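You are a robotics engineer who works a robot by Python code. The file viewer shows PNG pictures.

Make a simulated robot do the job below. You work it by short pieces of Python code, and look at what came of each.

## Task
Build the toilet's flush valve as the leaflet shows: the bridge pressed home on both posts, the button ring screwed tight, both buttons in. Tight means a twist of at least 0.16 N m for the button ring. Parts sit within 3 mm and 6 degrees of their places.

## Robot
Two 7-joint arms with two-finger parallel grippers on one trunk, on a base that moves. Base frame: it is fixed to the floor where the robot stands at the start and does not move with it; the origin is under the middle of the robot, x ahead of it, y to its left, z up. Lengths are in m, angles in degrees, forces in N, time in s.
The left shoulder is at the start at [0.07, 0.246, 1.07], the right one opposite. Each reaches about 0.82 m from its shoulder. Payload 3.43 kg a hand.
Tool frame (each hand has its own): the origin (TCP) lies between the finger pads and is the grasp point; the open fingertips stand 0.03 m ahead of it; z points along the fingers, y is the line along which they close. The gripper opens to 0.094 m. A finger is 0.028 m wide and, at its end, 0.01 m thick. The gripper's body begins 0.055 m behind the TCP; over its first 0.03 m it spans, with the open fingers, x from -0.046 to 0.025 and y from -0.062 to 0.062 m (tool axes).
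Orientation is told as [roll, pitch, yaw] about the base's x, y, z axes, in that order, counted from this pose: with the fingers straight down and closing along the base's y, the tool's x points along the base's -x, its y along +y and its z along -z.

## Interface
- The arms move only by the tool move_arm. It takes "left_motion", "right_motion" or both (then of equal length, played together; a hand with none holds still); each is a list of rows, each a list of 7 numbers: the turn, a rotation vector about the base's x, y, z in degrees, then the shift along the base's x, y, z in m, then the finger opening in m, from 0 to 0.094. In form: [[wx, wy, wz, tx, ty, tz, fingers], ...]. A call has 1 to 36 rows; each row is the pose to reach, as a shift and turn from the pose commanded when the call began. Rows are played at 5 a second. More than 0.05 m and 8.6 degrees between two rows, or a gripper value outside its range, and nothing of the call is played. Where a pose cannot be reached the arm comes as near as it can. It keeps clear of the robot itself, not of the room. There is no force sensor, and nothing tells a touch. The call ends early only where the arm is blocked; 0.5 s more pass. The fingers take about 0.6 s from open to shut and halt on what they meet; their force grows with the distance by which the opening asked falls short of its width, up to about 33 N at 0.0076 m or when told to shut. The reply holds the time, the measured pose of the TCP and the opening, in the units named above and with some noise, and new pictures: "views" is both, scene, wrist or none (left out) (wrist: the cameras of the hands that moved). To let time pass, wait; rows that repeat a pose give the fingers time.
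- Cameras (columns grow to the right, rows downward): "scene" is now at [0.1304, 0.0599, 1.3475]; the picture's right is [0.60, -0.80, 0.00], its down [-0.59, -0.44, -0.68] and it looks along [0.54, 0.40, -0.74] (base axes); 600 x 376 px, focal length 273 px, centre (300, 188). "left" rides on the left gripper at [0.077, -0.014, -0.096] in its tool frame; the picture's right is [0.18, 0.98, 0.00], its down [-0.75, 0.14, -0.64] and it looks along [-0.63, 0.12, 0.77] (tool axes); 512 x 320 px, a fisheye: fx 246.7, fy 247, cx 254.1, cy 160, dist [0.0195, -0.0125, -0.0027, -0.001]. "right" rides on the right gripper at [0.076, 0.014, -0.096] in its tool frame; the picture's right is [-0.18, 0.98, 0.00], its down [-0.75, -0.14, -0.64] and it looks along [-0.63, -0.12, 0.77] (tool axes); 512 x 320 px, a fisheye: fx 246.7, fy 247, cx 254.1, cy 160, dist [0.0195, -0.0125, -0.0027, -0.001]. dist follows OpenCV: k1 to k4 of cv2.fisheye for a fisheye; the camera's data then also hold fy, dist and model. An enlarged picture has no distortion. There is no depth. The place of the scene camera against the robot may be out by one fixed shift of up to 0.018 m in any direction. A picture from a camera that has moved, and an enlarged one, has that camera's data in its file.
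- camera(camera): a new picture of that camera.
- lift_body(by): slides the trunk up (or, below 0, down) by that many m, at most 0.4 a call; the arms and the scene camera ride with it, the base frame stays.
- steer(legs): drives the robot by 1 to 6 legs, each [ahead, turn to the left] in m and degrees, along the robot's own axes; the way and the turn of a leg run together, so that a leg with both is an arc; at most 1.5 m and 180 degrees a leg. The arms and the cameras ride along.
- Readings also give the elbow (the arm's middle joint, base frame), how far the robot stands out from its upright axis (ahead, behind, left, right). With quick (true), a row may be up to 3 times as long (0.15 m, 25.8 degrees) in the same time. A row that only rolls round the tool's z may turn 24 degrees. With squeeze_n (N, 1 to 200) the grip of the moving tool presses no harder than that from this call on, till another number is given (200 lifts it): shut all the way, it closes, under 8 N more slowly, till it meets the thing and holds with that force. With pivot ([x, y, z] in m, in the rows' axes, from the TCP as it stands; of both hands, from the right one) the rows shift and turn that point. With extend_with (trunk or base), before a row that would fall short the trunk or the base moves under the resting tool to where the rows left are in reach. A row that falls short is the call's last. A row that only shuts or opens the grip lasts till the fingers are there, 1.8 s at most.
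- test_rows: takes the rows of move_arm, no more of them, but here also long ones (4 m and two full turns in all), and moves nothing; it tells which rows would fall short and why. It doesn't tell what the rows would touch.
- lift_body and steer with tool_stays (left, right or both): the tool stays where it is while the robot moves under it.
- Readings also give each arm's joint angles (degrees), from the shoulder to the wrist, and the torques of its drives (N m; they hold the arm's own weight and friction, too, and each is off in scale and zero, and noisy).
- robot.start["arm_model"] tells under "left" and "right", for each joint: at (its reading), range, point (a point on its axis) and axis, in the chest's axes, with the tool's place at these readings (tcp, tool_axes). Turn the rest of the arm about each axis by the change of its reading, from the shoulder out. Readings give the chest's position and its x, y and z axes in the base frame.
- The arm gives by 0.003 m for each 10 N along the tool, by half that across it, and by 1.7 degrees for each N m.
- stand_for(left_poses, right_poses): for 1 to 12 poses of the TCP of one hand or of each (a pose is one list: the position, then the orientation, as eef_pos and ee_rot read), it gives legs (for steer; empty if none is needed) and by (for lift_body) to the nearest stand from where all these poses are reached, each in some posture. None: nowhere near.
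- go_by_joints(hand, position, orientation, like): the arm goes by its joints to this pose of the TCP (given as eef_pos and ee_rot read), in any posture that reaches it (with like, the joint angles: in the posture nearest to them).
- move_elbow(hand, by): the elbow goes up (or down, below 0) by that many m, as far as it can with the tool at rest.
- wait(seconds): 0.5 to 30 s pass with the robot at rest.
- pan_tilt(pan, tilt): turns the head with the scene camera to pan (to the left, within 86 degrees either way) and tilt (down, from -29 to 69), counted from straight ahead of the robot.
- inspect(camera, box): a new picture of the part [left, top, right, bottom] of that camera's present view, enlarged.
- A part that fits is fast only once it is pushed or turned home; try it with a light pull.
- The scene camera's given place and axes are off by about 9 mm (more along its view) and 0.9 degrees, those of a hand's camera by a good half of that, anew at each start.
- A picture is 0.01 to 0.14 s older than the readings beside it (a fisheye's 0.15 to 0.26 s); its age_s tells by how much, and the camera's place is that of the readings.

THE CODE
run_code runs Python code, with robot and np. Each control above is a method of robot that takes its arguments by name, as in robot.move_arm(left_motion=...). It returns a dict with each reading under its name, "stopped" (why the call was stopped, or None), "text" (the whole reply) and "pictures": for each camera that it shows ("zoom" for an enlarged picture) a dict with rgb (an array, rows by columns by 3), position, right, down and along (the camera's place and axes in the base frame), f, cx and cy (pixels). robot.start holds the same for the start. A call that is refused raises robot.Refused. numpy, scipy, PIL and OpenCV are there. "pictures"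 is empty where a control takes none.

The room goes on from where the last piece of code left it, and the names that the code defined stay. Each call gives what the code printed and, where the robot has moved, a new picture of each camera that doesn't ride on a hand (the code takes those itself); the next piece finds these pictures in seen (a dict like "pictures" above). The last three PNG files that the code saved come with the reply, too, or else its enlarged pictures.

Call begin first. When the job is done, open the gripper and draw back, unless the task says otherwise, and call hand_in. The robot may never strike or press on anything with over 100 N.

Request:
begin()

```text
The code runs in /workdir/runs/start0.
clock: 0.0
left_eef_pos: [0.3473, 0.4594, 1.1401]
left_ee_rot: [0.0, -0.1, 0.0]
left_width: 0.0937
left_joint angles: [169.6, -14.6, -51.4, 103.0, 47.6, -98.8, -23.0]
left_joint torques: [8.3, -2.78, -2.57, -7.61, 0.06, 0.03, 0.11]
left_elbow: [0.1379, 0.1963, 1.3481]
right_eef_pos: [0.3544, 0.0502, 1.1606]
right_ee_rot: [0.0, 0.0, 0.0]
right_width: 0.0939
right_joint angles: [148.5, 8.2, 74.5, 86.1, 110.8, 112.4, -146.2]
right_joint torques: [11.06, 6.53, 3.88, -5.94, -0.14, -0.11, -0.02]
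right_elbow: [0.2278, -0.2597, 1.3133]
trunk travel left (down, up): [-0.65, 0.19]
robot x, y, heading: [0.0039, -0.0002, -0.2]
stands out: [0.413, 0.272, 0.521, 0.325]
chest position: [0.0004, 0.0002, 1.0711]
chest axes: [[1.0, 0.0, -0.0001], [0.0, 1.0, -0.0001], [0.0001, 0.0001, 1.0]]
head pan, tilt: [36.6, 47.4]
at 0 s; pictures: scene
```

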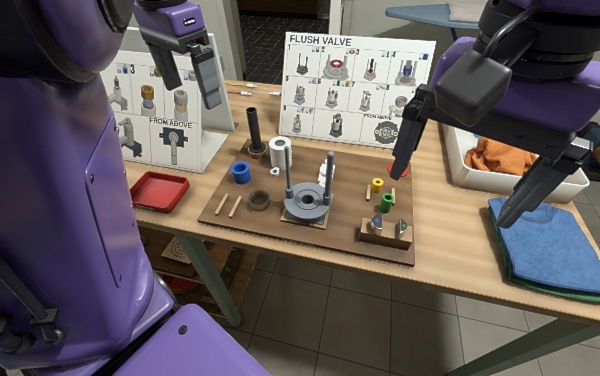

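```python
import json
from PIL import Image
def save(p,name):
    Image.fromarray(np.asarray(p['rgb']).astype(np.uint8)).save(name)
print({k:(v if k not in('pictures','arm_model') else None) for k,v in robot.start.items()})
print(robot.start['arm_model'])
for k,p in robot.start['pictures'].items():
    print(k,{a:b for a,b in p.items() if a!='rgb'})
r=robot.inspect(camera='scene',box=[275,25,445,155]); save(r['pictures']['zoom'],'a.png')
r=robot.inspect(camera='scene',box=[190,95,430,275]); save(r['pictures']['zoom'],'b.png')
print(r['pictures']['zoom']['rgb'].shape,{a:b for a,b in r['pictures']['zoom'].items() if a!='rgb'})
```

```text
{'stopped': None, 'text': 'clock: 0.0\nleft_eef_pos: [0.3473, 0.4594, 1.1401]\nleft_ee_rot: [0.0, -0.1, 0.0]\nleft_width: 0.0937\nleft_joint angles: [169.6, -14.6, -51.4, 103.0, 47.6, -98.8, -23.0]\nleft_joint torques: [8.3, -2.78, -2.57, -7.61, 0.06, 0.03, 0.11]\nleft_elbow: [0.1379, 0.1963, 1.3481]\nright_eef_pos: [0.3544, 0.0502, 1.1606]\nright_ee_rot: [0.0, 0.0, 0.0]\nright_width: 0.0939\nright_joint angles: [148.5, 8.2, 74.5, 86.1, 110.8, 112.4, -146.2]\nright_joint torques: [11.06, 6.53, 3.88, -5.94, -0.14, -0.11, -0.02]\nright_elbow: [0.2278, -0.2597, 1.3133]\ntrunk travel left (down, up): [-0.65, 0.19]\nrobot x, y, heading: [0.0039, -0.0002, -0.2]\nstands out: [0.413, 0.272, 0.521, 0.325]\nchest position: [0.0004, 0.0002, 1.0711]\nchest axes: [[1.0, 0.0, -0.0001], [0.0, 1.0, -0.0001], [0.0001, 0.0001, 1.0]]\nhead pan, tilt: [36.6, 47.4]', 'clock': 0.0, 'left_eef_pos': [0.3473, 0.4594, 1.1401], 'left_ee_rot': [0.0, -0.1, 0.0], 'left_width': 0.0937, 'left_joint angles': [169.6, -14.6, -51.4, 103.0, 47.6, -98.8, -23.0], 'left_joint torques': [8.3, -2.78, -2.57, -7.61, 0.06, 0.03, 0.11], 'left_elbow': [0.1379, 0.1963, 1.3481], 'right_eef_pos':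 [0.3544, 0.0502, 1.1606], 'right_ee_rot': [0.0, 0.0, 0.0], 'right_width': 0.0939, 'right_joint angles': [148.5, 8.2, 74.5, 86.1, 110.8, 112.4, -146.2], 'right_joint torques': [11.06, 6.53, 3.88, -5.94, -0.14, -0.11, -0.02], 'right_elbow': [0.2278, -0.2597, 1.3133], 'trunk travel left (down, up)': [-0.65, 0.19], 'robot x, y, heading': [0.0039, -0.0002, -0.2], 'stands out': [0.413, 0.272, 0.521, 0.325], 'chest position': [0.0004, 0.0002, 1.0711], 'chest axes': [[1.0, 0.0, -0.0001], [0.0, 1.0, -0.0001], [0.0001, 0.0001, 1.0]], 'head pan, tilt': [36.6, 47.4], 'pictures': None, 'arm_model': None}
{'left': {'at': [169.6, -14.58, -51.44, 102.95, 47.64, -98.82, -23.0], 'range': [[-66.0, 170.0], [-23.0, 147.0], [-147.0, 147.0], [2.0, 144.0], [-164.0, 164.0], [-164.0, 164.0], [-172.0, 172.0]], 'point': [[0.0699, 0.1769, 0.0001], [0.0699, 0.2462, 0.0001], [0.0851, 0.2243, 0.0828], [0.1397, 0.1957, 0.2781], [0.2125, 0.2784, 0.2918], [0.3474, 0.459, 0.2613], [0.3474, 0.459, 0.2063]], 'axis': [[0.0, -1.0, -0.0001], [-0.9836, 0.0, 0.1804], [-0.1746, 0.2518, -0.9519], [-0.7408, 0.6032, 0.2955], [-0.5929, -0.794, 0.1342], [0.3376, -0.7975, 0.5], [-0.0008, -0.0006, 1.0]], 'slides': [False, False, False, False, False, False, False], 'tcp': [0.3475, 0.4591, 0.0713], 'tool_axes': [[-1.0, 0.0004, -0.0008], [0.0004, 1.0, 0.0006], [0.0008, 0.0006, -1.0]]}, 'right': {'at': [148.46, 8.17, 74.53, 86.08, 110.8, 112.36, -146.25], 'range': [[-66.0, 170.0], [-23.0, 147.0], [-147.0, 147.0], [2.0, 144.0], [-164.0, 164.0], [-164.0, 164.0], [-172.0, 172.0]], 'point': [[0.0699, -0.1772, 0.0001], [0.0699, -0.2464, 0.0], [0.1149, -0.2588, 0.0733], [0.2287, -0.2593, 0.2436], [0.2791, -0.1646, 0.2724], [0.355, 0.0497, 0.2804], [0.355, 0.0497, 0.2254]], 'axis': [[0.0, -1.0, -0.0001], [0.8523, 0.0001, -0.523],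 [0.5177, -0.1422, 0.8436], [-0.8016, 0.264, 0.5364], [0.3337, 0.942, 0.0351], [-0.4812, 0.72, -0.5001], [-0.0001, 0.0001, -1.0]], 'slides': [False, False, False, False, False, False, False], 'tcp': [0.355, 0.0497, 0.0904], 'tool_axes': [[-1.0, 0.0, 0.0001], [0.0, 1.0, 0.0001], [-0.0001, 0.0001, -1.0]]}}
scene {'position': array([0.1304, 0.0599, 1.3475]), 'right': array([ 0.5967, -0.8025,  0.    ]), 'down': array([-0.5912, -0.4396, -0.6762]), 'along': array([ 0.5427,  0.4035, -0.7367]), 'f': 273.3, 'cx': 300.0, 'cy': 188.0, 'age_s': 0.029}
right {'position': array([0.281 , 0.0652, 1.2574]), 'right': array([ 1.845e-01,  9.828e-01, -2.000e-04]), 'down': array([ 0.7539, -0.1414,  0.6416]), 'along': array([ 0.6306, -0.1186, -0.7671]), 'f': 246.7, 'cx': 254.1, 'cy': 160.0, 'fy': 247.0, 'dist': array([ 0.0195, -0.0125, -0.0027, -0.001 ]), 'model': 'fisheye', 'age_s': 0.258}
left {'position': array([0.2699, 0.4452, 1.2356]), 'right': array([-1.843e-01,  9.829e-01, -7.000e-04]), 'down': array([0.7528, 0.1416, 0.6429]), 'along': array([ 0.6319,  0.118 , -0.766 ]), 'f': 246.7, 'cx': 254.1, 'cy': 160.0, 'fy': 247.0, 'dist': array([ 0.0195, -0.0125, -0.0027, -0.001 ]), 'model': 'fisheye', 'age_s': 0.224}
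(376, 600, 3) {'position': array([0.1304, 0.0599, 1.3475]), 'right': array([ 0.5967, -0.8025,  0.    ]), 'down': array([-0.5912, -0.4396, -0.6762]), 'along': array([ 0.5427,  0.4035, -0.7367]), 'f': 571.0, 'cx': 279.1, 'cy': 194.3, 'age_s': 0.029}
at 0 s; pictures: a.png, b.png
```

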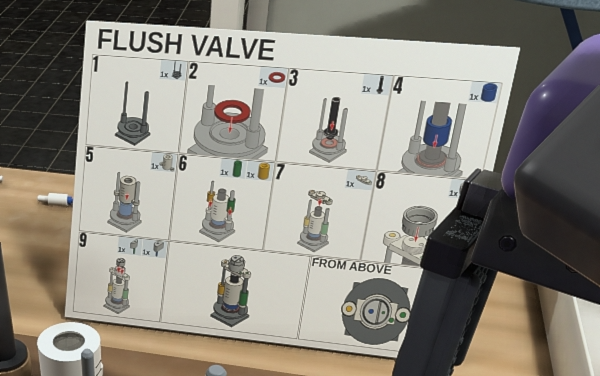

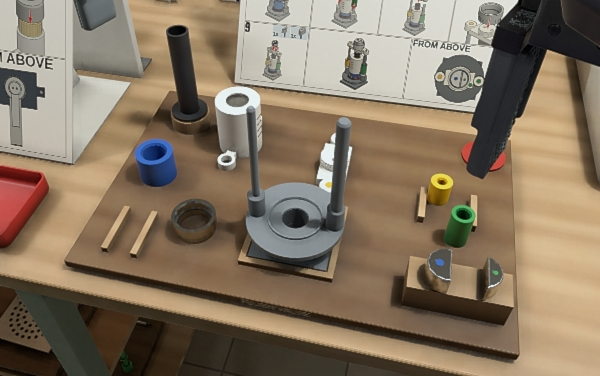

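```python
r=robot.camera(camera='left'); save(r['pictures']['left'],'a.png')
r=robot.camera(camera='right'); save(r['pictures']['right'],'b.png')
r=robot.inspect(camera='scene',box=[285,45,365,100]); save(r['pictures']['zoom'],'c.png')
```

```text
at 0 s; pictures: a.png, b.png, c.png
```

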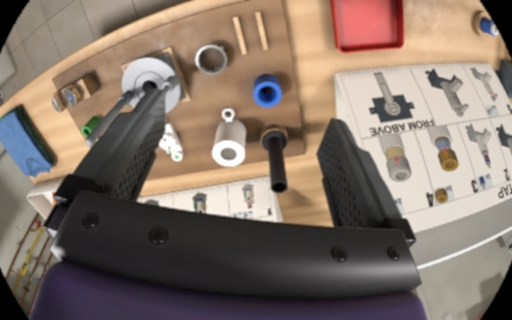

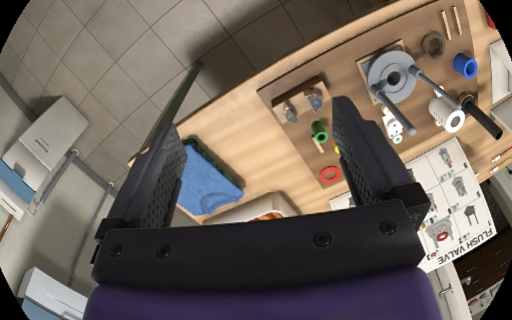

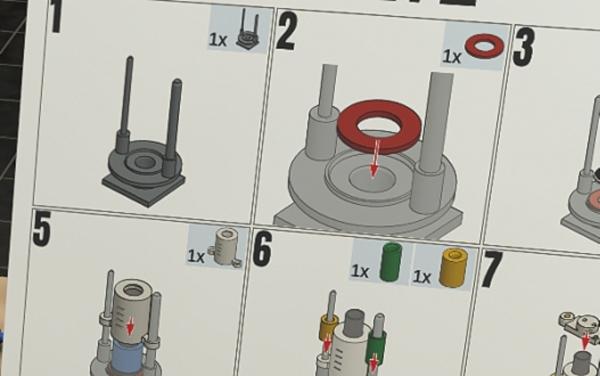

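```python
import cv2
from scipy.spatial.transform import Rotation as Rot
def ray(p,u,v):
    if p.get('model')=='fisheye':
        K=np.array([[p['f'],0,p['cx']],[0,p['fy'],p['cy']],[0,0,1.]])
        xy=cv2.fisheye.undistortPoints(np.array([[[u,v]]],float),K,np.array(p['dist'],float).reshape(4,1))[0,0]
    else:
        xy=np.array([(u-p['cx'])/p['f'],(v-p['cy'])/p.get('fy',p['f'])])
    d=np.array(p['right'])*xy[0]+np.array(p['down'])*xy[1]+np.array(p['along'])
    return np.array(p['position'],float),d/np.linalg.norm(d)
def onz(p,u,v,z):
    o,d=ray(p,u,v); return o+d*(z-o[2])/d[2]
def proj(p,X):
    X=np.atleast_2d(np.array(X,float))-np.array(p['position'])
    c=np.stack([X@np.array(p['right']),X@np.array(p['down']),X@np.array(p['along'])],1)
    if p.get('model')=='fisheye':
        r=np.hypot(c[:,0],c[:,1]); th=np.arctan2(r,c[:,2]); k=p['dist']
        td=th*(1+k[0]*th**2+k[1]*th**4+k[2]*th**6+k[3]*th**8)
        s=td/np.maximum(r,1e-9)
        return np.stack([p['cx']+p['f']*c[:,0]*s,p['cy']+p['fy']*c[:,1]*s],1)
    return np.stack([p['cx']+p['f']*c[:,0]/c[:,2],p['cy']+p.get('fy',p['f'])*c[:,1]/c[:,2]],1)
def tri(*obs):
    A=np.zeros((3,3));b=np.zeros(3);R=[]
    for p,u,v in obs:
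        o,d=ray(p,u,v);M=np.eye(3)-np.outer(d,d);A+=M;b+=M@o;R.append((o,M))
    X=np.linalg.solve(A,b)
    return X,[round(float(np.linalg.norm(M@(X-o))),4) for o,M in R]
np.set_printoptions(precision=4,suppress=True)
S0=robot.start['pictures']['scene'];L0=robot.start['pictures']['left'];R0=robot.start['pictures']['right']
print('base hole',tri((S0,308,199),(L0,150,88),(R0,394,78)))
print('blue',tri((S0,241,167),(L0,266,92),(R0,470,68)))
print('green',tri((S0,387,198),(R0,322,136)))
print('corner near right',tri((S0,414,264),(R0,257,89),(L0,52,77)))
print('corner far left',tri((S0,238,133),(L0,303,155)))
def zoom(cam,box,name):
    r=robot.inspect(camera=cam,box=[float(b) for b in box]); p=r['pictures']['zoom']; save(p,name); return p
zoom('scene',[345,50,430,104],'a.png')
zoom('scene',[280,75,360,125],'b.png')
zoom('scene',[325,100,410,153],'c.png')
```

```text
base hole (array([0.4636, 0.2937, 0.8583]), [0.0093, 0.0077, 0.0021])
blue (array([0.4422, 0.492 , 0.8639]), [0.0115, 0.011, 0.0009])
green (array([0.5183, 0.1324, 0.9324]), [0.0006, 0.0006])
corner near right (array([0.4689, 0.0342, 0.8273]), [0.0125, 0.0036, 0.0091])
corner far left (array([0.5423, 0.5905, 0.8736]), [0.0026, 0.0026])
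at 0 s; pictures: a.png, b.png, c.png
```

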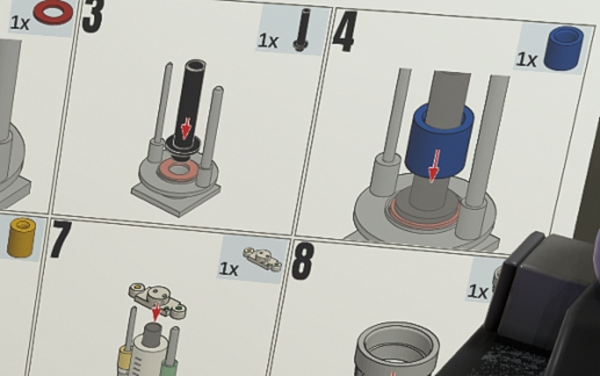

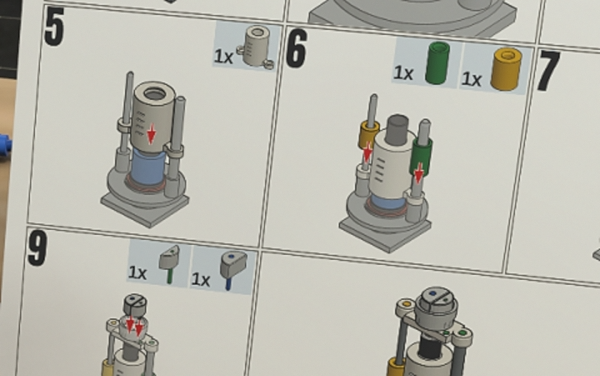

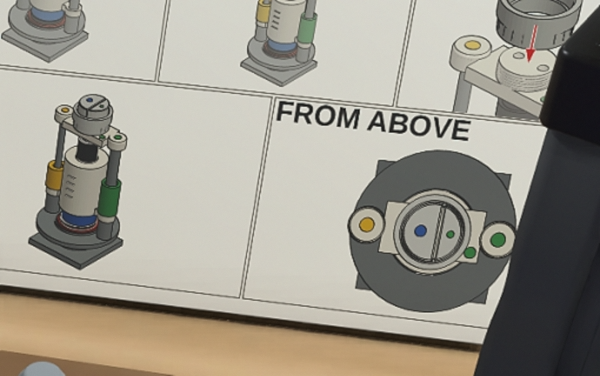

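```python
for z in (0.83,0.85):
    print(z)
    for n,uv in dict(nl=(197,221),nr=(414,264),fl=(238,133),hole=(308,205),te1=(135,216),te2=(598,320),lf1=(280,138),lf2=(400,150),ring=(259,203),blue=(241,178),white=(280,163),tube=(257,152),green=(386,210),yel=(377,189),red=(399,170),btn=(387,238),bridge=(328,175)).items():
        print(' ',n,onz(S0,*uv,z))
r=robot.pan_tilt(pan=-10,tilt=60); save(r['pictures']['scene'],'a.png')
r=robot.pan_tilt(pan=70,tilt=60); save(r['pictures']['scene'],'b.png')
r=robot.pan_tilt(pan=30,tilt=50)
```

```text
0.83
  nl [0.2862 0.4728 0.83  ]
  nr [0.4814 0.03   0.83  ]
  fl [0.5839 0.6406 0.83  ]
  hole [0.4782 0.2943 0.83  ]
  te1 [0.2087 0.6011 0.83  ]
  te2 [ 0.5722 -0.2729  0.83  ]
  lf1 [0.643 0.518 0.83 ]
  lf2 [0.8094 0.1976 0.83  ]
  ring [0.4118 0.3941 0.83  ]
  blue [0.447  0.4908 0.83  ]
  white [0.5546 0.4452 0.83  ]
  tube [0.5513 0.5295 0.83  ]
  green [0.5771 0.1355 0.83  ]
  yel [0.6265 0.183  0.83  ]
  red [0.7269 0.1659 0.83  ]
  btn [0.506  0.1006 0.83  ]
  bridge [0.5946 0.3112 0.83  ]
0.85
  nl [0.2802 0.4568 0.85  ]
  nr [0.4678 0.0311 0.85  ]
  fl [0.5663 0.6182 0.85  ]
  hole [0.4648 0.2852 0.85  ]
  te1 [0.2056 0.5802 0.85  ]
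  te2 [ 0.5551 -0.2601  0.85  ]
  lf1 [0.6232 0.5003 0.85  ]
  lf2 [0.7831 0.1923 0.85  ]
  ring [0.4009 0.3812 0.85  ]
  blue [0.4347 0.4742 0.85  ]
  white [0.5382 0.4303 0.85  ]
  tube [0.535  0.5113 0.85  ]
  green [0.5598 0.1326 0.85  ]
  yel [0.6074 0.1782 0.85  ]
  red [0.7038 0.1618 0.85  ]
  btn [0.4915 0.099  0.85  ]
  bridge [0.5766 0.3015 0.85  ]
at 5 s; pictures: scene, a.png, b.png
```

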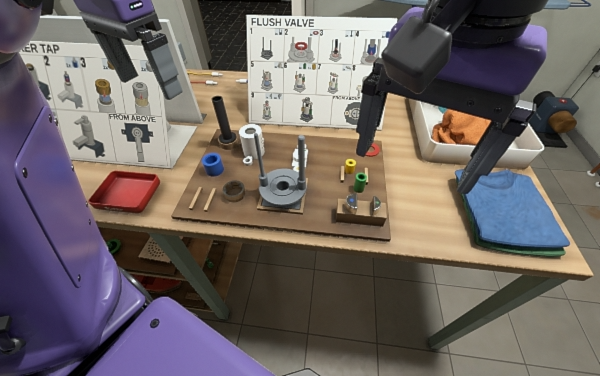

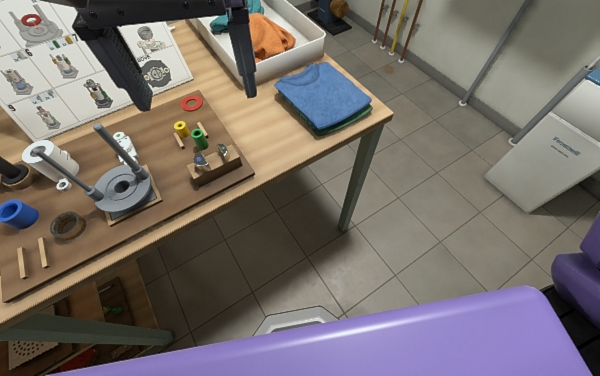

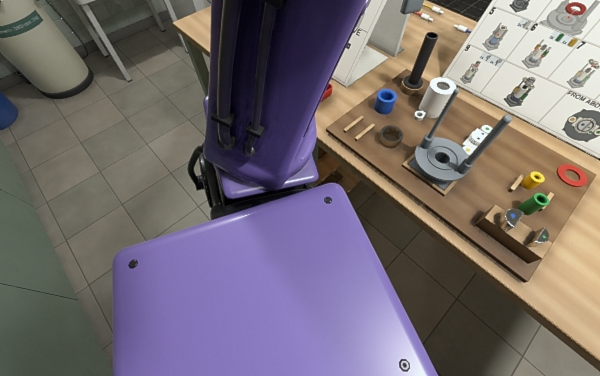

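```python
r=robot.lift_body(by=0.12); print(r['stopped'])
r=robot.steer(legs=[[0,23]]); print(r['text'])
r=robot.pan_tilt(pan=5,tilt=50)
```

```text
None
clock: 9.0
left_eef_pos: [0.1433, 0.5584, 1.26]
left_ee_rot: [0.0, 0.1, 22.6]
left_width: 0.0937
left_joint angles: [169.6, -14.5, -51.5, 102.9, 47.6, -99.0, -22.9]
left_joint torques: [8.66, -2.41, -2.55, -7.75, 0.07, 0.04, 0.07]
left_elbow: [0.0548, 0.2313, 1.4682]
right_eef_pos: [0.3092, 0.1836, 1.2798]
right_ee_rot: [0.0, 0.0, 22.5]
right_width: 0.0939
right_joint angles: [148.6, 8.1, 74.5, 85.9, 110.9, 112.5, -146.4]
right_joint torques: [11.03, 6.64, 4.25, -5.87, -0.05, -0.03, -0.02]
right_elbow: [0.3092, -0.1537, 1.4319]
trunk travel left (down, up): [-0.769, 0.071]
robot x, y, heading: [0.0011, 0.001, 22.4]
stands out: [0.413, 0.272, 0.522, 0.324]
chest position: [-0.0001, 0.0, 1.1892]
chest axes: [[0.923, 0.3847, 0.0], [-0.3847, 0.923, -0.0007], [-0.0003, 0.0007, 1.0]]
head pan, tilt: [30.2, 50.0]
at 10 s; pictures: scene
```

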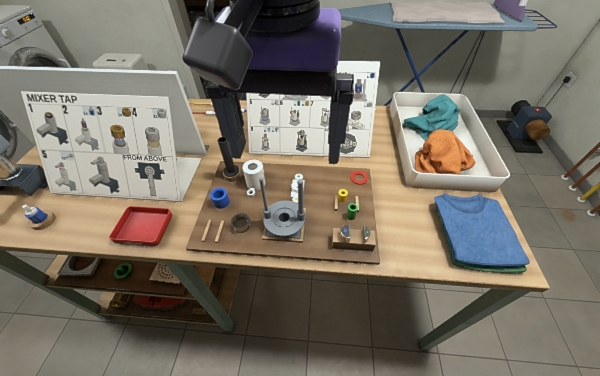

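```python
PHI=23.0
RT=Rot.from_euler('z',PHI,degrees=True).as_matrix()   # table frame -> base
RD=np.diag([-1.,1,-1])
def Rz(a): return Rot.from_euler('z',a,degrees=True).as_matrix()
def Ry(a): return Rot.from_euler('y',a,degrees=True).as_matrix()
def Rx(a): return Rot.from_euler('x',a,degrees=True).as_matrix()
def ori(roll=0,pitch=0,yaw=0): return Rz(yaw)@Ry(pitch)@Rx(roll)@RD
def rpy(R): return Rot.from_matrix(R@RD).as_euler('xyz',degrees=True)
def pose_of(r,h):
    return RT.T@np.array(r[h+'_eef_pos']), RT.T@ori(*r[h+'_ee_rot'])
def toT(p):
    q=dict(p)
    for k in('position','right','down','along'): q[k]=RT.T@np.array(p[k],float)
    return q
def reading(): return robot.camera(camera='scene')
def meas(h,n=6):
    P=[];Q=[];W=[]
    for i in range(n):
        r=reading(); p,R=pose_of(r,h);P.append(p);Q.append(R);W.append(r[h+'_width'])
    return np.mean(P,0),Rot.from_matrix(np.array(Q)).mean().as_matrix(),float(np.mean(W))
CMD={}
def sync(h,w=None):
    p,R,ww=meas(h); CMD[h]=[p,R,w if w is not None else (CMD[h][2] if h in CMD else 0.094)]
def rows_to(h,wps,step=0.03,astep=8.0):
    p0,R0_,w0=CMD[h]; rows=[];pc,Rc,wc=p0,R0_,w0; poses=[]
    for (p,R,w) in wps:
        p=pc if p is None else np.array(p,float); R=Rc if R is None else R; w=wc if w is None else w
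        rv=Rot.from_matrix(R@Rc.T).as_rotvec()
        n=int(max(1,np.ceil(np.linalg.norm(p-pc)/step-1e-6),np.ceil(np.degrees(np.linalg.norm(rv))/astep-1e-6)))
        for i in range(1,n+1):
            t=i/n; poses.append((pc+(p-pc)*t,Rot.from_rotvec(rv*t).as_matrix()@Rc,wc+(w-wc)*t if n>1 else w))
        pc,Rc,wc=p,R,w
    return poses
def mkrows(h,poses):
    p0,R0_,_=CMD[h]
    return [[float(x) for x in list(RT@Rot.from_matrix(R@R0_.T).as_rotvec(degrees=True))+list(RT@(p-p0))+[min(0.094,max(0,w))]] for p,R,w in poses]
LAST={}
def path(h,wps,step=0.03,astep=8.0,verbose=True,**kw):
    poses=rows_to(h,wps,step,astep)
    while poses:
        ch,poses=poses[:36],poses[36:]
        # keep each call's total turn under 170 deg
        for i,c in enumerate(ch):
            if Rot.from_matrix(c[1]@CMD[h][1].T).magnitude()>np.radians(170):
                poses=ch[i:]+poses; ch=ch[:i]; break
        r=robot.move_arm(**{h+'_motion':mkrows(h,ch)},**kw); LAST['r']=r
        CMD[h]=list(ch[-1])
        if r['stopped']:
            print('STOPPED',r['stopped']); print(r['text']); sync(h); return r
    p,R=pose_of(r,h)
    if verbose: print(h,'at',p,'rpy',rpy(R).round(1),'w',r[h+'_width'],'err mm',((p-CMD[h][0])*1000).round(1),'J',r[h+'_joint angles'])
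    return r
def go(h,p=None,R=None,w=None,**kw): return path(h,[(p,R,w)],**kw)
def test(h,wps):
    poses=rows_to(h,wps,step=10,astep=90)
    r=robot.test_rows(**{h+'_motion':mkrows(h,poses)}); print(r['text']); return r
def cam(c,name=None):
    r=robot.camera(camera=c); p=toT(r['pictures'][c]); p['cam']=c
    if c!='scene': p['tcp']=pose_of(r,c)
    if name: save(p,name)
    return p
def zoom(c,box,name=None):
    r=robot.inspect(camera=c,box=[float(b) for b in box]); p=toT(r['pictures']['zoom']); p['cam']=c
    if c!='scene': p['tcp']=pose_of(r,c)
    if name: save(p,name)
    return p
for h in('left','right'):
    sync(h); print(h,CMD[h][0],rpy(CMD[h][1]))
for i in range(4):
    r=reading(); print(r['clock'],r['right_eef_pos'],r['right_ee_rot'],r['right_joint angles'],r['right_joint torques'])
test('right',[([0.36,-0.2,1.2],ori(),None)])
```

```text
Traceback (most recent call last):
  File "code6", line 69, in <module>
    sync(h); print(h,CMD[h][0],rpy(CMD[h][1]))
    ~~~~^^^
  File "code6", line 24, in sync
    p,R,ww=meas(h); CMD[h]=[p,R,w if w is not None else (CMD[h][2] if h in CMD else 0.094)]
           ~~~~^^^
  File "code6", line 20, in meas
    r=reading(); p,R=pose_of(r,h);P.append(p);Q.append(R);W.append(r[h+'_width'])
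                     ~~~~~~~^^^^^
  File "code6", line 11, in pose_of
    return RT.T@np.array(r[h+'_eef_pos']), RT.T@ori(*r[h+'_ee_rot'])
                         ~^^^^^^^^^^^^^^
KeyError: 'left_eef_pos'
at 10 s; pictures: none, as the robot has not moved
```

```python
r=robot.camera(camera='right'); print(r.keys(), r['text'])
r=robot.inspect(camera='right',box=[100,50,200,120]); print(r.keys(), r['text'])
for i in range(4):
    r=robot.wait(seconds=0.5); print(r['clock'],r['right_eef_pos'],r['right_ee_rot'],r['right_joint angles'],r['right_joint torques'])
    q=robot.camera(camera='right')['pictures']['right']; print(q['position'],q['along'],q['right'])
```

```text
dict_keys(['stopped', 'text', 'taken', 'pictures']) taken
dict_keys(['stopped', 'text', '3.75 times; it has an f, cx and cy of its own', 'pictures']) 3.75 times; it has an f, cx and cy of its own
10.8 [0.3086, 0.1829, 1.2808] [0.1, 0.0, 22.5] [148.6, 8.1, 74.5, 85.9, 110.9, 112.5, -146.4] [11.19, 6.62, 4.23, -5.94, -0.02, -0.04, -0.03]
[0.2319 0.1681 1.3769] [ 0.6285  0.1333 -0.7662] [-0.2076  0.9782 -0.0001]
11.3 [0.3087, 0.1829, 1.2808] [0.1, 0.0, 22.5] [148.6, 8.1, 74.5, 85.9, 110.9, 112.5, -146.4] [11.07, 6.85, 4.66, -5.97, -0.01, 0.0, -0.02]
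[0.2319 0.168  1.3769] [ 0.6285  0.1333 -0.7662] [-0.2075  0.9782  0.    ]
11.8 [0.3087, 0.1828, 1.2808] [0.1, 0.0, 22.5] [148.6, 8.1, 74.5, 85.9, 110.9, 112.5, -146.4] [11.41, 6.39, 3.97, -5.73, -0.02, -0.05, -0.02]
[0.2319 0.168  1.3769] [ 0.6285  0.1333 -0.7662] [-0.2075  0.9782  0.    ]
12.3 [0.3087, 0.1828, 1.2808] [0.1, 0.0, 22.5] [148.6, 8.1, 74.5, 85.9, 110.9, 112.5, -146.4] [11.42, 6.42, 4.12, -6.15, -0.04, -0.08, -0.07]
[0.2319 0.168  1.3769] [ 0.6285  0.1333 -0.7662] [-0.2075  0.9782  0.    ]
at 12 s; pictures: scene, 020_zoom.png
```

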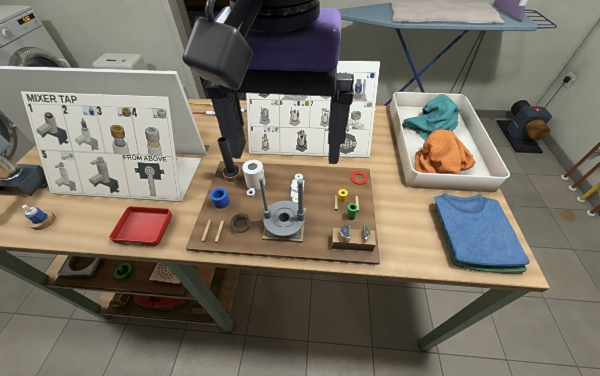

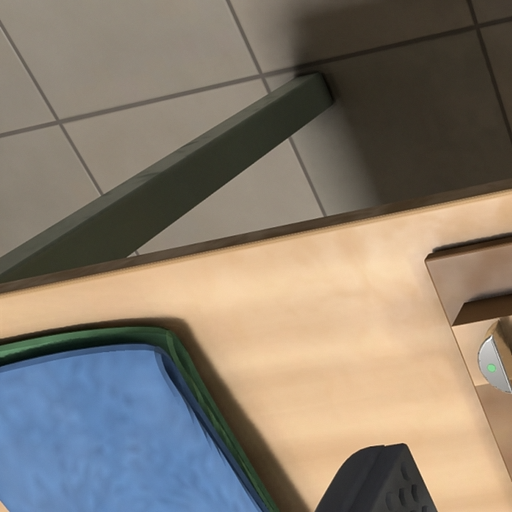

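```python
def reading():
    r=robot.wait(seconds=0.5); LAST['r']=r; return r
def meas(h,n=1):
    r=reading(); p,R=pose_of(r,h); return p,R,r[h+'_width']
def cam(c,name=None):
    r=robot.camera(camera=c); p=toT(r['pictures'][c]); p['cam']=c
    p['tcps']={h:pose_of(LAST['r'],h) for h in('left','right')}
    if name: save(p,name)
    return p
def zoom(c,box,name=None):
    r=robot.inspect(camera=c,box=[float(b) for b in box]); p=toT(r['pictures']['zoom']); p['cam']=c
    p['tcps']={h:pose_of(LAST['r'],h) for h in('left','right')}
    if name: save(p,name)
    return p
for h in('left','right'):
    sync(h); print(h,CMD[h][0],rpy(CMD[h][1]))
z=zoom('right',[100,50,200,120]); print({k:v for k,v in z.items() if k!='rgb'})
z=cam('right'); print({k:v for k,v in z.items() if k!='rgb'})
test('right',[([0.38,-0.25,1.2],ori(),None)])
go('right',[0.38,-0.25,1.2],ori())
```

```text
left [0.3502 0.4567 1.2615] [ 0.   0.1 -0.4]
right [0.3556 0.0476 1.2808] [ 0.1 -0.  -0.5]
{'position': array([0.2791, 0.064 , 1.3769]), 'right': array([0.1912, 0.9815, 0.    ]), 'down': array([ 0.7522, -0.1464,  0.6425]), 'along': array([ 0.6306, -0.1229, -0.7663]), 'f': 925.9, 'cx': 719.6, 'cy': 589.4, 'age_s': 0.237, 'cam': 'right', 'tcps': {'left': (array([0.3502, 0.4567, 1.2615]), array([[-1.    ,  0.007 , -0.0017],
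       [ 0.007 ,  1.    ,  0.    ],
       [ 0.0017,  0.    , -1.    ]])), 'right': (array([0.3556, 0.0476, 1.2808]), array([[-1.    ,  0.0087,  0.    ],
       [ 0.0087,  1.    ,  0.0017],
       [ 0.    ,  0.0017, -1.    ]]))}}
{'position': array([0.2791, 0.064 , 1.3769]), 'right': array([0.1912, 0.9815, 0.    ]), 'down': array([ 0.7522, -0.1464,  0.6425]), 'along': array([ 0.6306, -0.1229, -0.7663]), 'f': 246.7, 'cx': 254.1, 'cy': 160.0, 'fy': 247.0, 'dist': array([ 0.0195, -0.0125, -0.0027, -0.001 ]), 'model': 'fisheye', 'age_s': 0.237, 'cam': 'right', 'tcps': {'left': (array([0.3502, 0.4567, 1.2615]), array([[-1.    ,  0.007 , -0.0017],
       [ 0.007 ,  1.    ,  0.    ],
       [ 0.0017,  0.    , -1.    ]])), 'right': (array([0.3556, 0.0476, 1.2808]), array([[-1.    ,  0.0087,  0.    ],
       [ 0.0087,  1.    ,  0.0017],
       [ 0.    ,  0.0017, -1.    ]]))}}
every row is in reach
right at [ 0.3781 -0.2508  1.201 ] rpy [ 0.1 -0.1 -0. ] w 0.0939 err mm [-1.9 -0.8  1. ] J [154.7, 61.2, 54.9, 119.1, 83.9, 121.3, -171.1]
at 16 s; pictures: scene, 032_zoom.png
```

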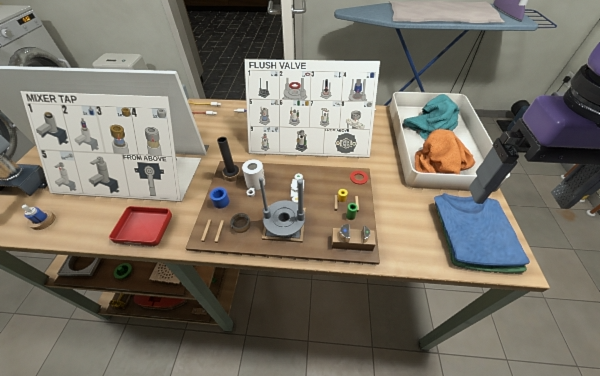

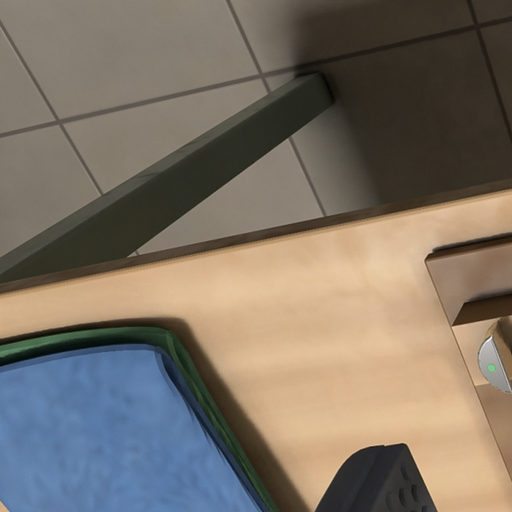

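```python
zoom('scene',[310,98,382,158],'a.png')
zoom('scene',[190,130,310,250],'b.png')
zoom('scene',[280,160,390,255],'c.png')
```

```text
at 16 s; pictures: a.png, b.png, c.png
```

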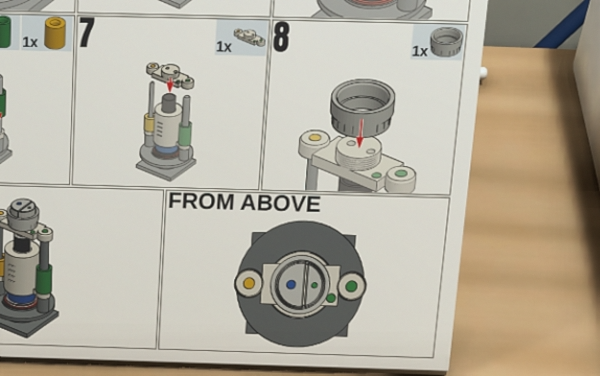

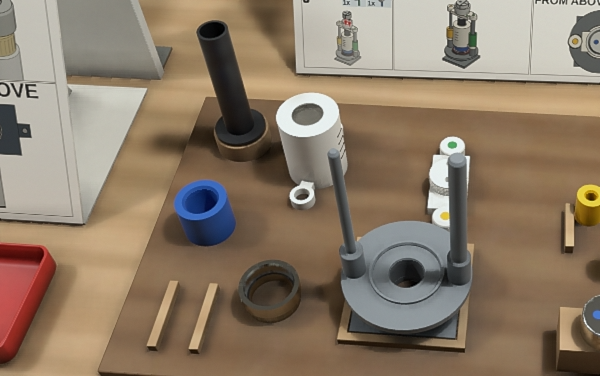

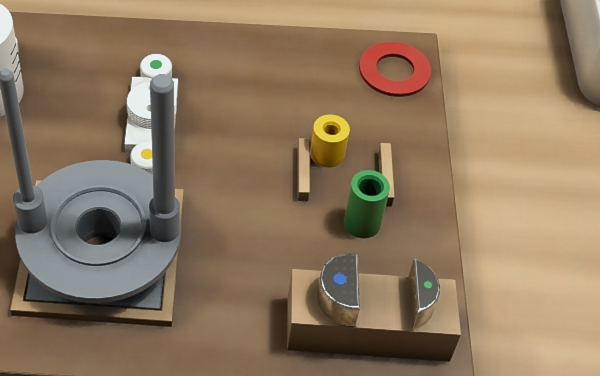

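```python
go('right',[0.50,-0.06,1.15],ori(yaw=-10))
p=cam('right','a.png')
```

```text
right at [ 0.4994 -0.0621  1.1498] rpy [-0.2  0.  -9.8] w 0.0939 err mm [-0.6 -2.1 -0.2] J [128.3, 21.0, 66.0, 87.4, 93.9, 102.5, -145.5]
at 18 s; pictures: scene, a.png
```

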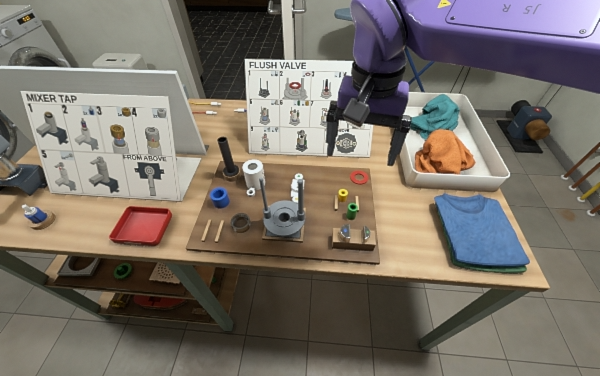

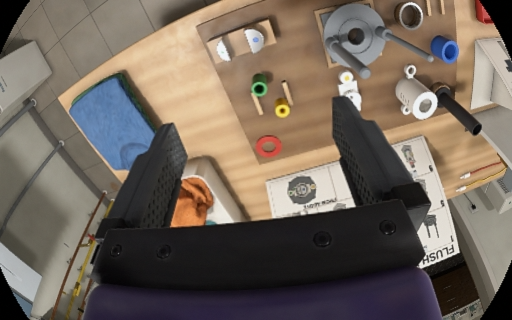

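```python
RA=p
za=zoom('right',[200,10,300,110],'a.png')
zb=zoom('right',[310,10,410,110],'b.png')
zc=zoom('right',[230,70,320,160],'c.png')
print(za['f'],zb['f'],zc['f'])
```

```text
1027.5 821.3 1312.8
at 18 s; pictures: a.png, b.png, c.png
```

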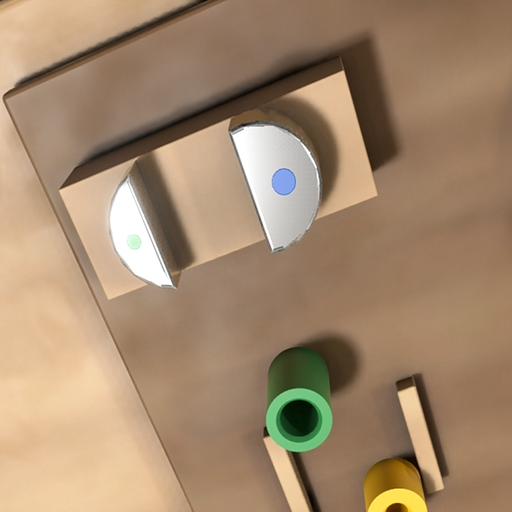

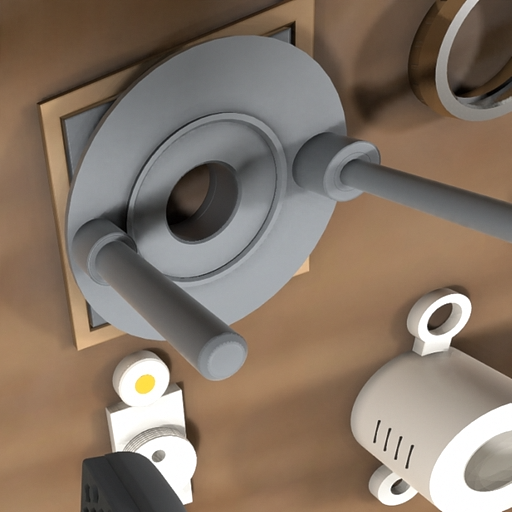

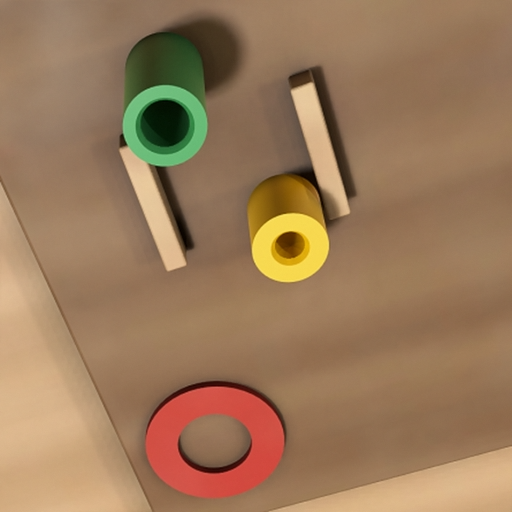

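```python
sc=zoom('scene',[280,160,390,255])
print('bblue',tri((za,284,182),(sc,340,279)))
print('bgreen',tri((za,134,242),(sc,428,285)))
print('bry',tri((zb,145,384),(sc,148,154)))
print('thick top',tri((zb,226,358),(sc,162,81)))
print('hole',tri((zb,204,202),(sc,98,225)))
print('green top',tri((zc,166,125),(sc,370,185)))
print('yel top',tri((zc,290,248),(sc,331,127)))
print('washer',tri((zc,216,443),(sc,396,67)))
print('brg',onz(sc,156,64,0.87))
def zoom_at(c,X,half=22,name=None,base=None):
    if base is None: base=cam(c)
    u,v=proj(base,X)[0]
    H,W=base['rgb'].shape[:2]
    if not(3<u<W-3 and 3<v<H-3): return None
    return zoom(c,[max(0,u-half),max(0,v-half),min(W,u+half),min(H,v+half)],name)
```

```text
bblue (array([ 0.4991, -0.0645,  0.8925]), [0.0079, 0.0079])
bgreen (array([ 0.5013, -0.1183,  0.8861]), [0.0083, 0.0083])
bry (array([0.6073, 0.0595, 0.8691]), [0.0066, 0.0066])
thick top (array([0.5308, 0.0413, 1.0305]), [0.0037, 0.0037])
hole (array([0.5367, 0.0853, 0.8817]), [0.0061, 0.0061])
green top (array([ 0.5793, -0.0874,  0.8814]), [0.008, 0.008])
yel top (array([ 0.6316, -0.064 ,  0.8776]), [0.0074, 0.0074])
washer (array([ 0.7275, -0.1192,  0.8376]), [0.0089, 0.0089])
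brg [0.6856 0.0559 0.87  ]
at 18 s; pictures: 046_zoom.png
```

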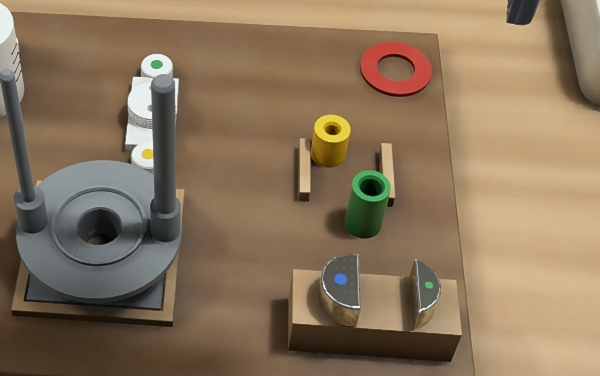

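```python
FE=dict(bblue=[0.4991,-0.0645,0.8925],bgreen=[0.5013,-0.1183,0.8861],bry=[0.6073,0.0595,0.8691],brg=[0.690,0.0559,0.869],washer=[0.7275,-0.1192,0.84],hole=[0.5367,0.0853,0.8817],thick=[0.5308,0.0413,1.0305])
VIEWS=[]
def collect(c,fe=None):
    reading()
    b=cam(c); V={'base':b,'cam':c,'z':{}}
    for k,X in (fe or FE).items():
        z=zoom_at(c,X,half=30,base=b)
        if z is not None: V['z'][k]=z
    VIEWS.append(V); return V
def sheet(ims,name,cols=4,size=256):
    rows=(len(ims)+cols-1)//cols
    w=size; h=int(size*ims[0].shape[0]/ims[0].shape[1])
    S=np.zeros((rows*h,cols*w,3),np.uint8)
    for i,im in enumerate(ims): S[i//cols*h:(i//cols+1)*h,i%cols*w:(i%cols+1)*w]=cv2.resize(np.ascontiguousarray(im).astype(np.uint8),(w,h),interpolation=cv2.INTER_AREA)
    Image.fromarray(S).save(name)
collect('right')
PL=[([0.46,-0.08,1.10],ori(0,10,-5)),([0.50,0.02,1.12],ori(0,0,-40)),([0.58,0.02,1.13],ori(0,0,-90)),([0.60,0.06,1.16],ori(0,0,-130)),([0.61,-0.02,1.17],ori(0,10,-180))]
for P,R in PL:
    t=robot.test_rows(right_motion=mkrows('right',rows_to('right',[(P,R,None)],10,90)))
    print(t['text'])
    if 'every row' not in t['text']: continue
    r=go('right',P,R)
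    if r['stopped']: break
    collect('right')
sheet([V['base']['rgb'] for V in VIEWS],'a.png',3,512)
```

```text
every row is in reach
right at [ 0.4605 -0.0818  1.0984] rpy [ 0.2 10.1 -4.8] w 0.0939 err mm [ 0.5 -1.8 -1.6] J [123.9, 27.0, 64.9, 95.6, 96.7, 102.0, -149.2]
every row is in reach
right at [0.4992 0.0195 1.1178] rpy [ -0.1  -0.1 -40. ] w 0.0939 err mm [-0.8 -0.5 -2.2] J [122.8, 8.1, 68.0, 78.9, 95.1, 98.9, -108.8]
every row is in reach
right at [0.5797 0.02   1.129 ] rpy [ -0.3   0.  -89.9] w 0.0939 err mm [-0.3 -0.  -1. ] J [117.7, -3.6, 62.8, 49.7, 95.3, 107.4, -78.7]
right hand would fall short: row 1 (row 1: joint 2 at its end (1 is at the shoulder); short by 0.01 m and 8.0 degrees; the last pose is in reach with the trunk moved by 0.05 m; with extend_with the robot looks for a place from which the rows are in reach)
every row is in reach
right at [ 0.6105 -0.019   1.1704] rpy [ -0.1   9.8 180. ] w 0.0939 err mm [0.5 1.  0.4] J [122.4, 2.4, 62.7, 54.2, 92.6, 100.8, 12.9]
at 28 s; pictures: scene, a.png
```

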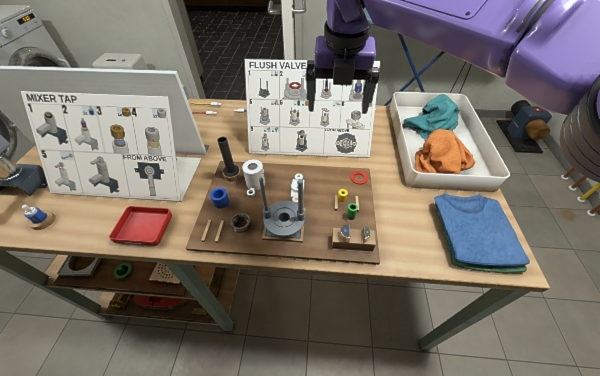

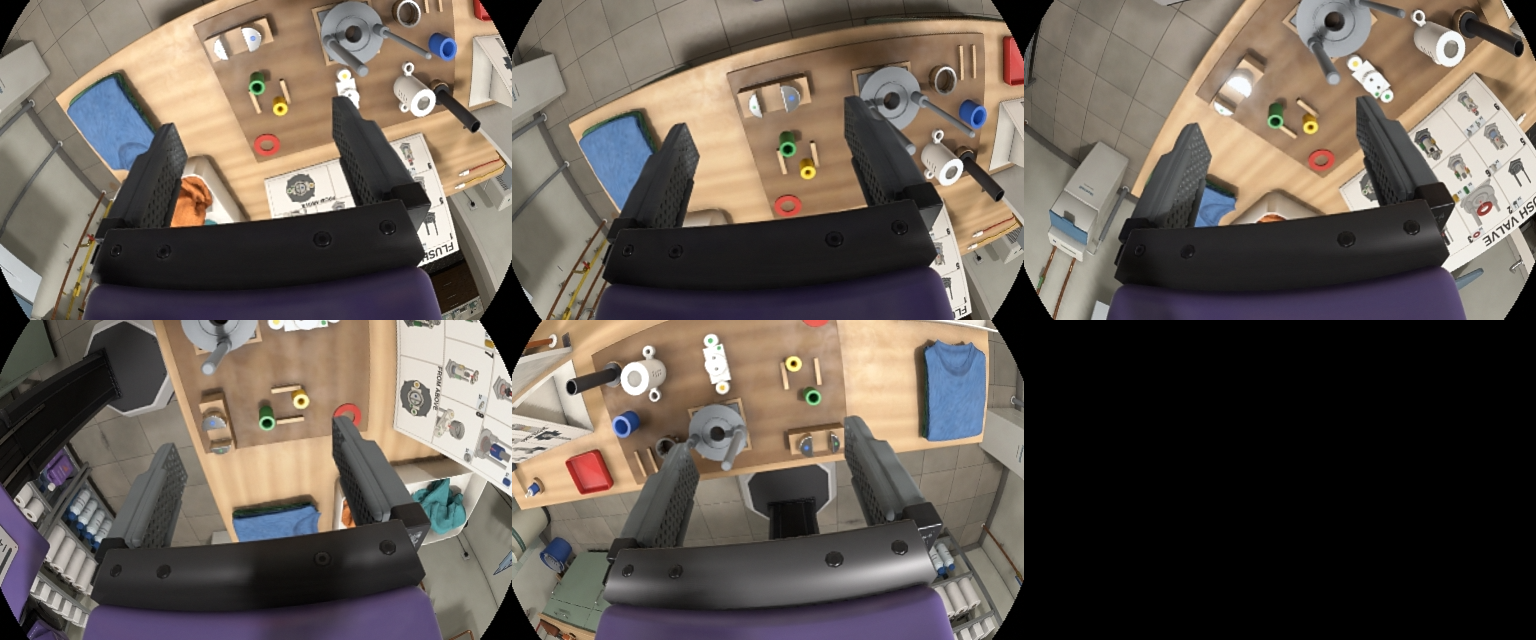

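```python
PL=[([0.60,-0.06,1.10],ori(0,-15,-180)),([0.58,-0.12,1.10],ori(0,0,-225)),([0.57,-0.14,1.09],ori(0,0,-270)),([0.55,-0.12,1.10],ori(20,0,-270)),([0.55,-0.08,1.12],ori(-20,0,-270))]
for P,R in PL:
    t=robot.test_rows(right_motion=mkrows('right',rows_to('right',[(P,R,None)],10,90)))
    print(t['text'])
    if 'every row' not in t['text']: continue
    r=go('right',P,R)
    if r['stopped']: break
    collect('right')
sheet([V['base']['rgb'] for V in VIEWS[5:]],'a.png',3,512)
blank=np.zeros((512,512,3),np.uint8)
sheet([V['z'][k]['rgb'] if k in V['z'] else blank for k in('bblue','bgreen','bry','brg','washer') for V in VIEWS],'b.png',len(VIEWS),160)
```

```text
every row is in reach
right at [ 0.6005 -0.06    1.1   ] rpy [  -0.1  -15.1 -179.8] w 0.0939 err mm [ 0.5 -0.   0. ] J [109.8, -4.6, 52.9, 31.5, 94.8, 127.7, -16.4]
every row is in reach
right at [ 0.58   -0.1198  1.0988] rpy [ -0.2  -0.1 135. ] w 0.0939 err mm [-0.   0.2 -1.2] J [122.2, 19.7, 56.6, 73.6, 96.0, 96.7, 57.1]
every row is in reach
right at [ 0.5697 -0.1395  1.0886] rpy [-0.1  0.1 89.9] w 0.0939 err mm [-0.3  0.5 -1.4] J [123.6, 23.9, 55.1, 79.3, 95.8, 94.2, 103.8]
every row is in reach
right at [ 0.5506 -0.1174  1.1001] rpy [20.   0.2 90.1] w 0.0939 err mm [0.6 2.6 0.1] J [119.5, 12.5, 51.4, 61.1, 101.2, 119.6, 83.6]
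every row is in reach
right at [ 0.5491 -0.0814  1.1196] rpy [-20.    0.   90.3] w 0.0939 err mm [-0.9 -1.4 -0.4] J [131.8, 24.1, 57.8, 96.7, 86.8, 77.8, 130.4]
at 39 s; pictures: scene, a.png, b.png
```

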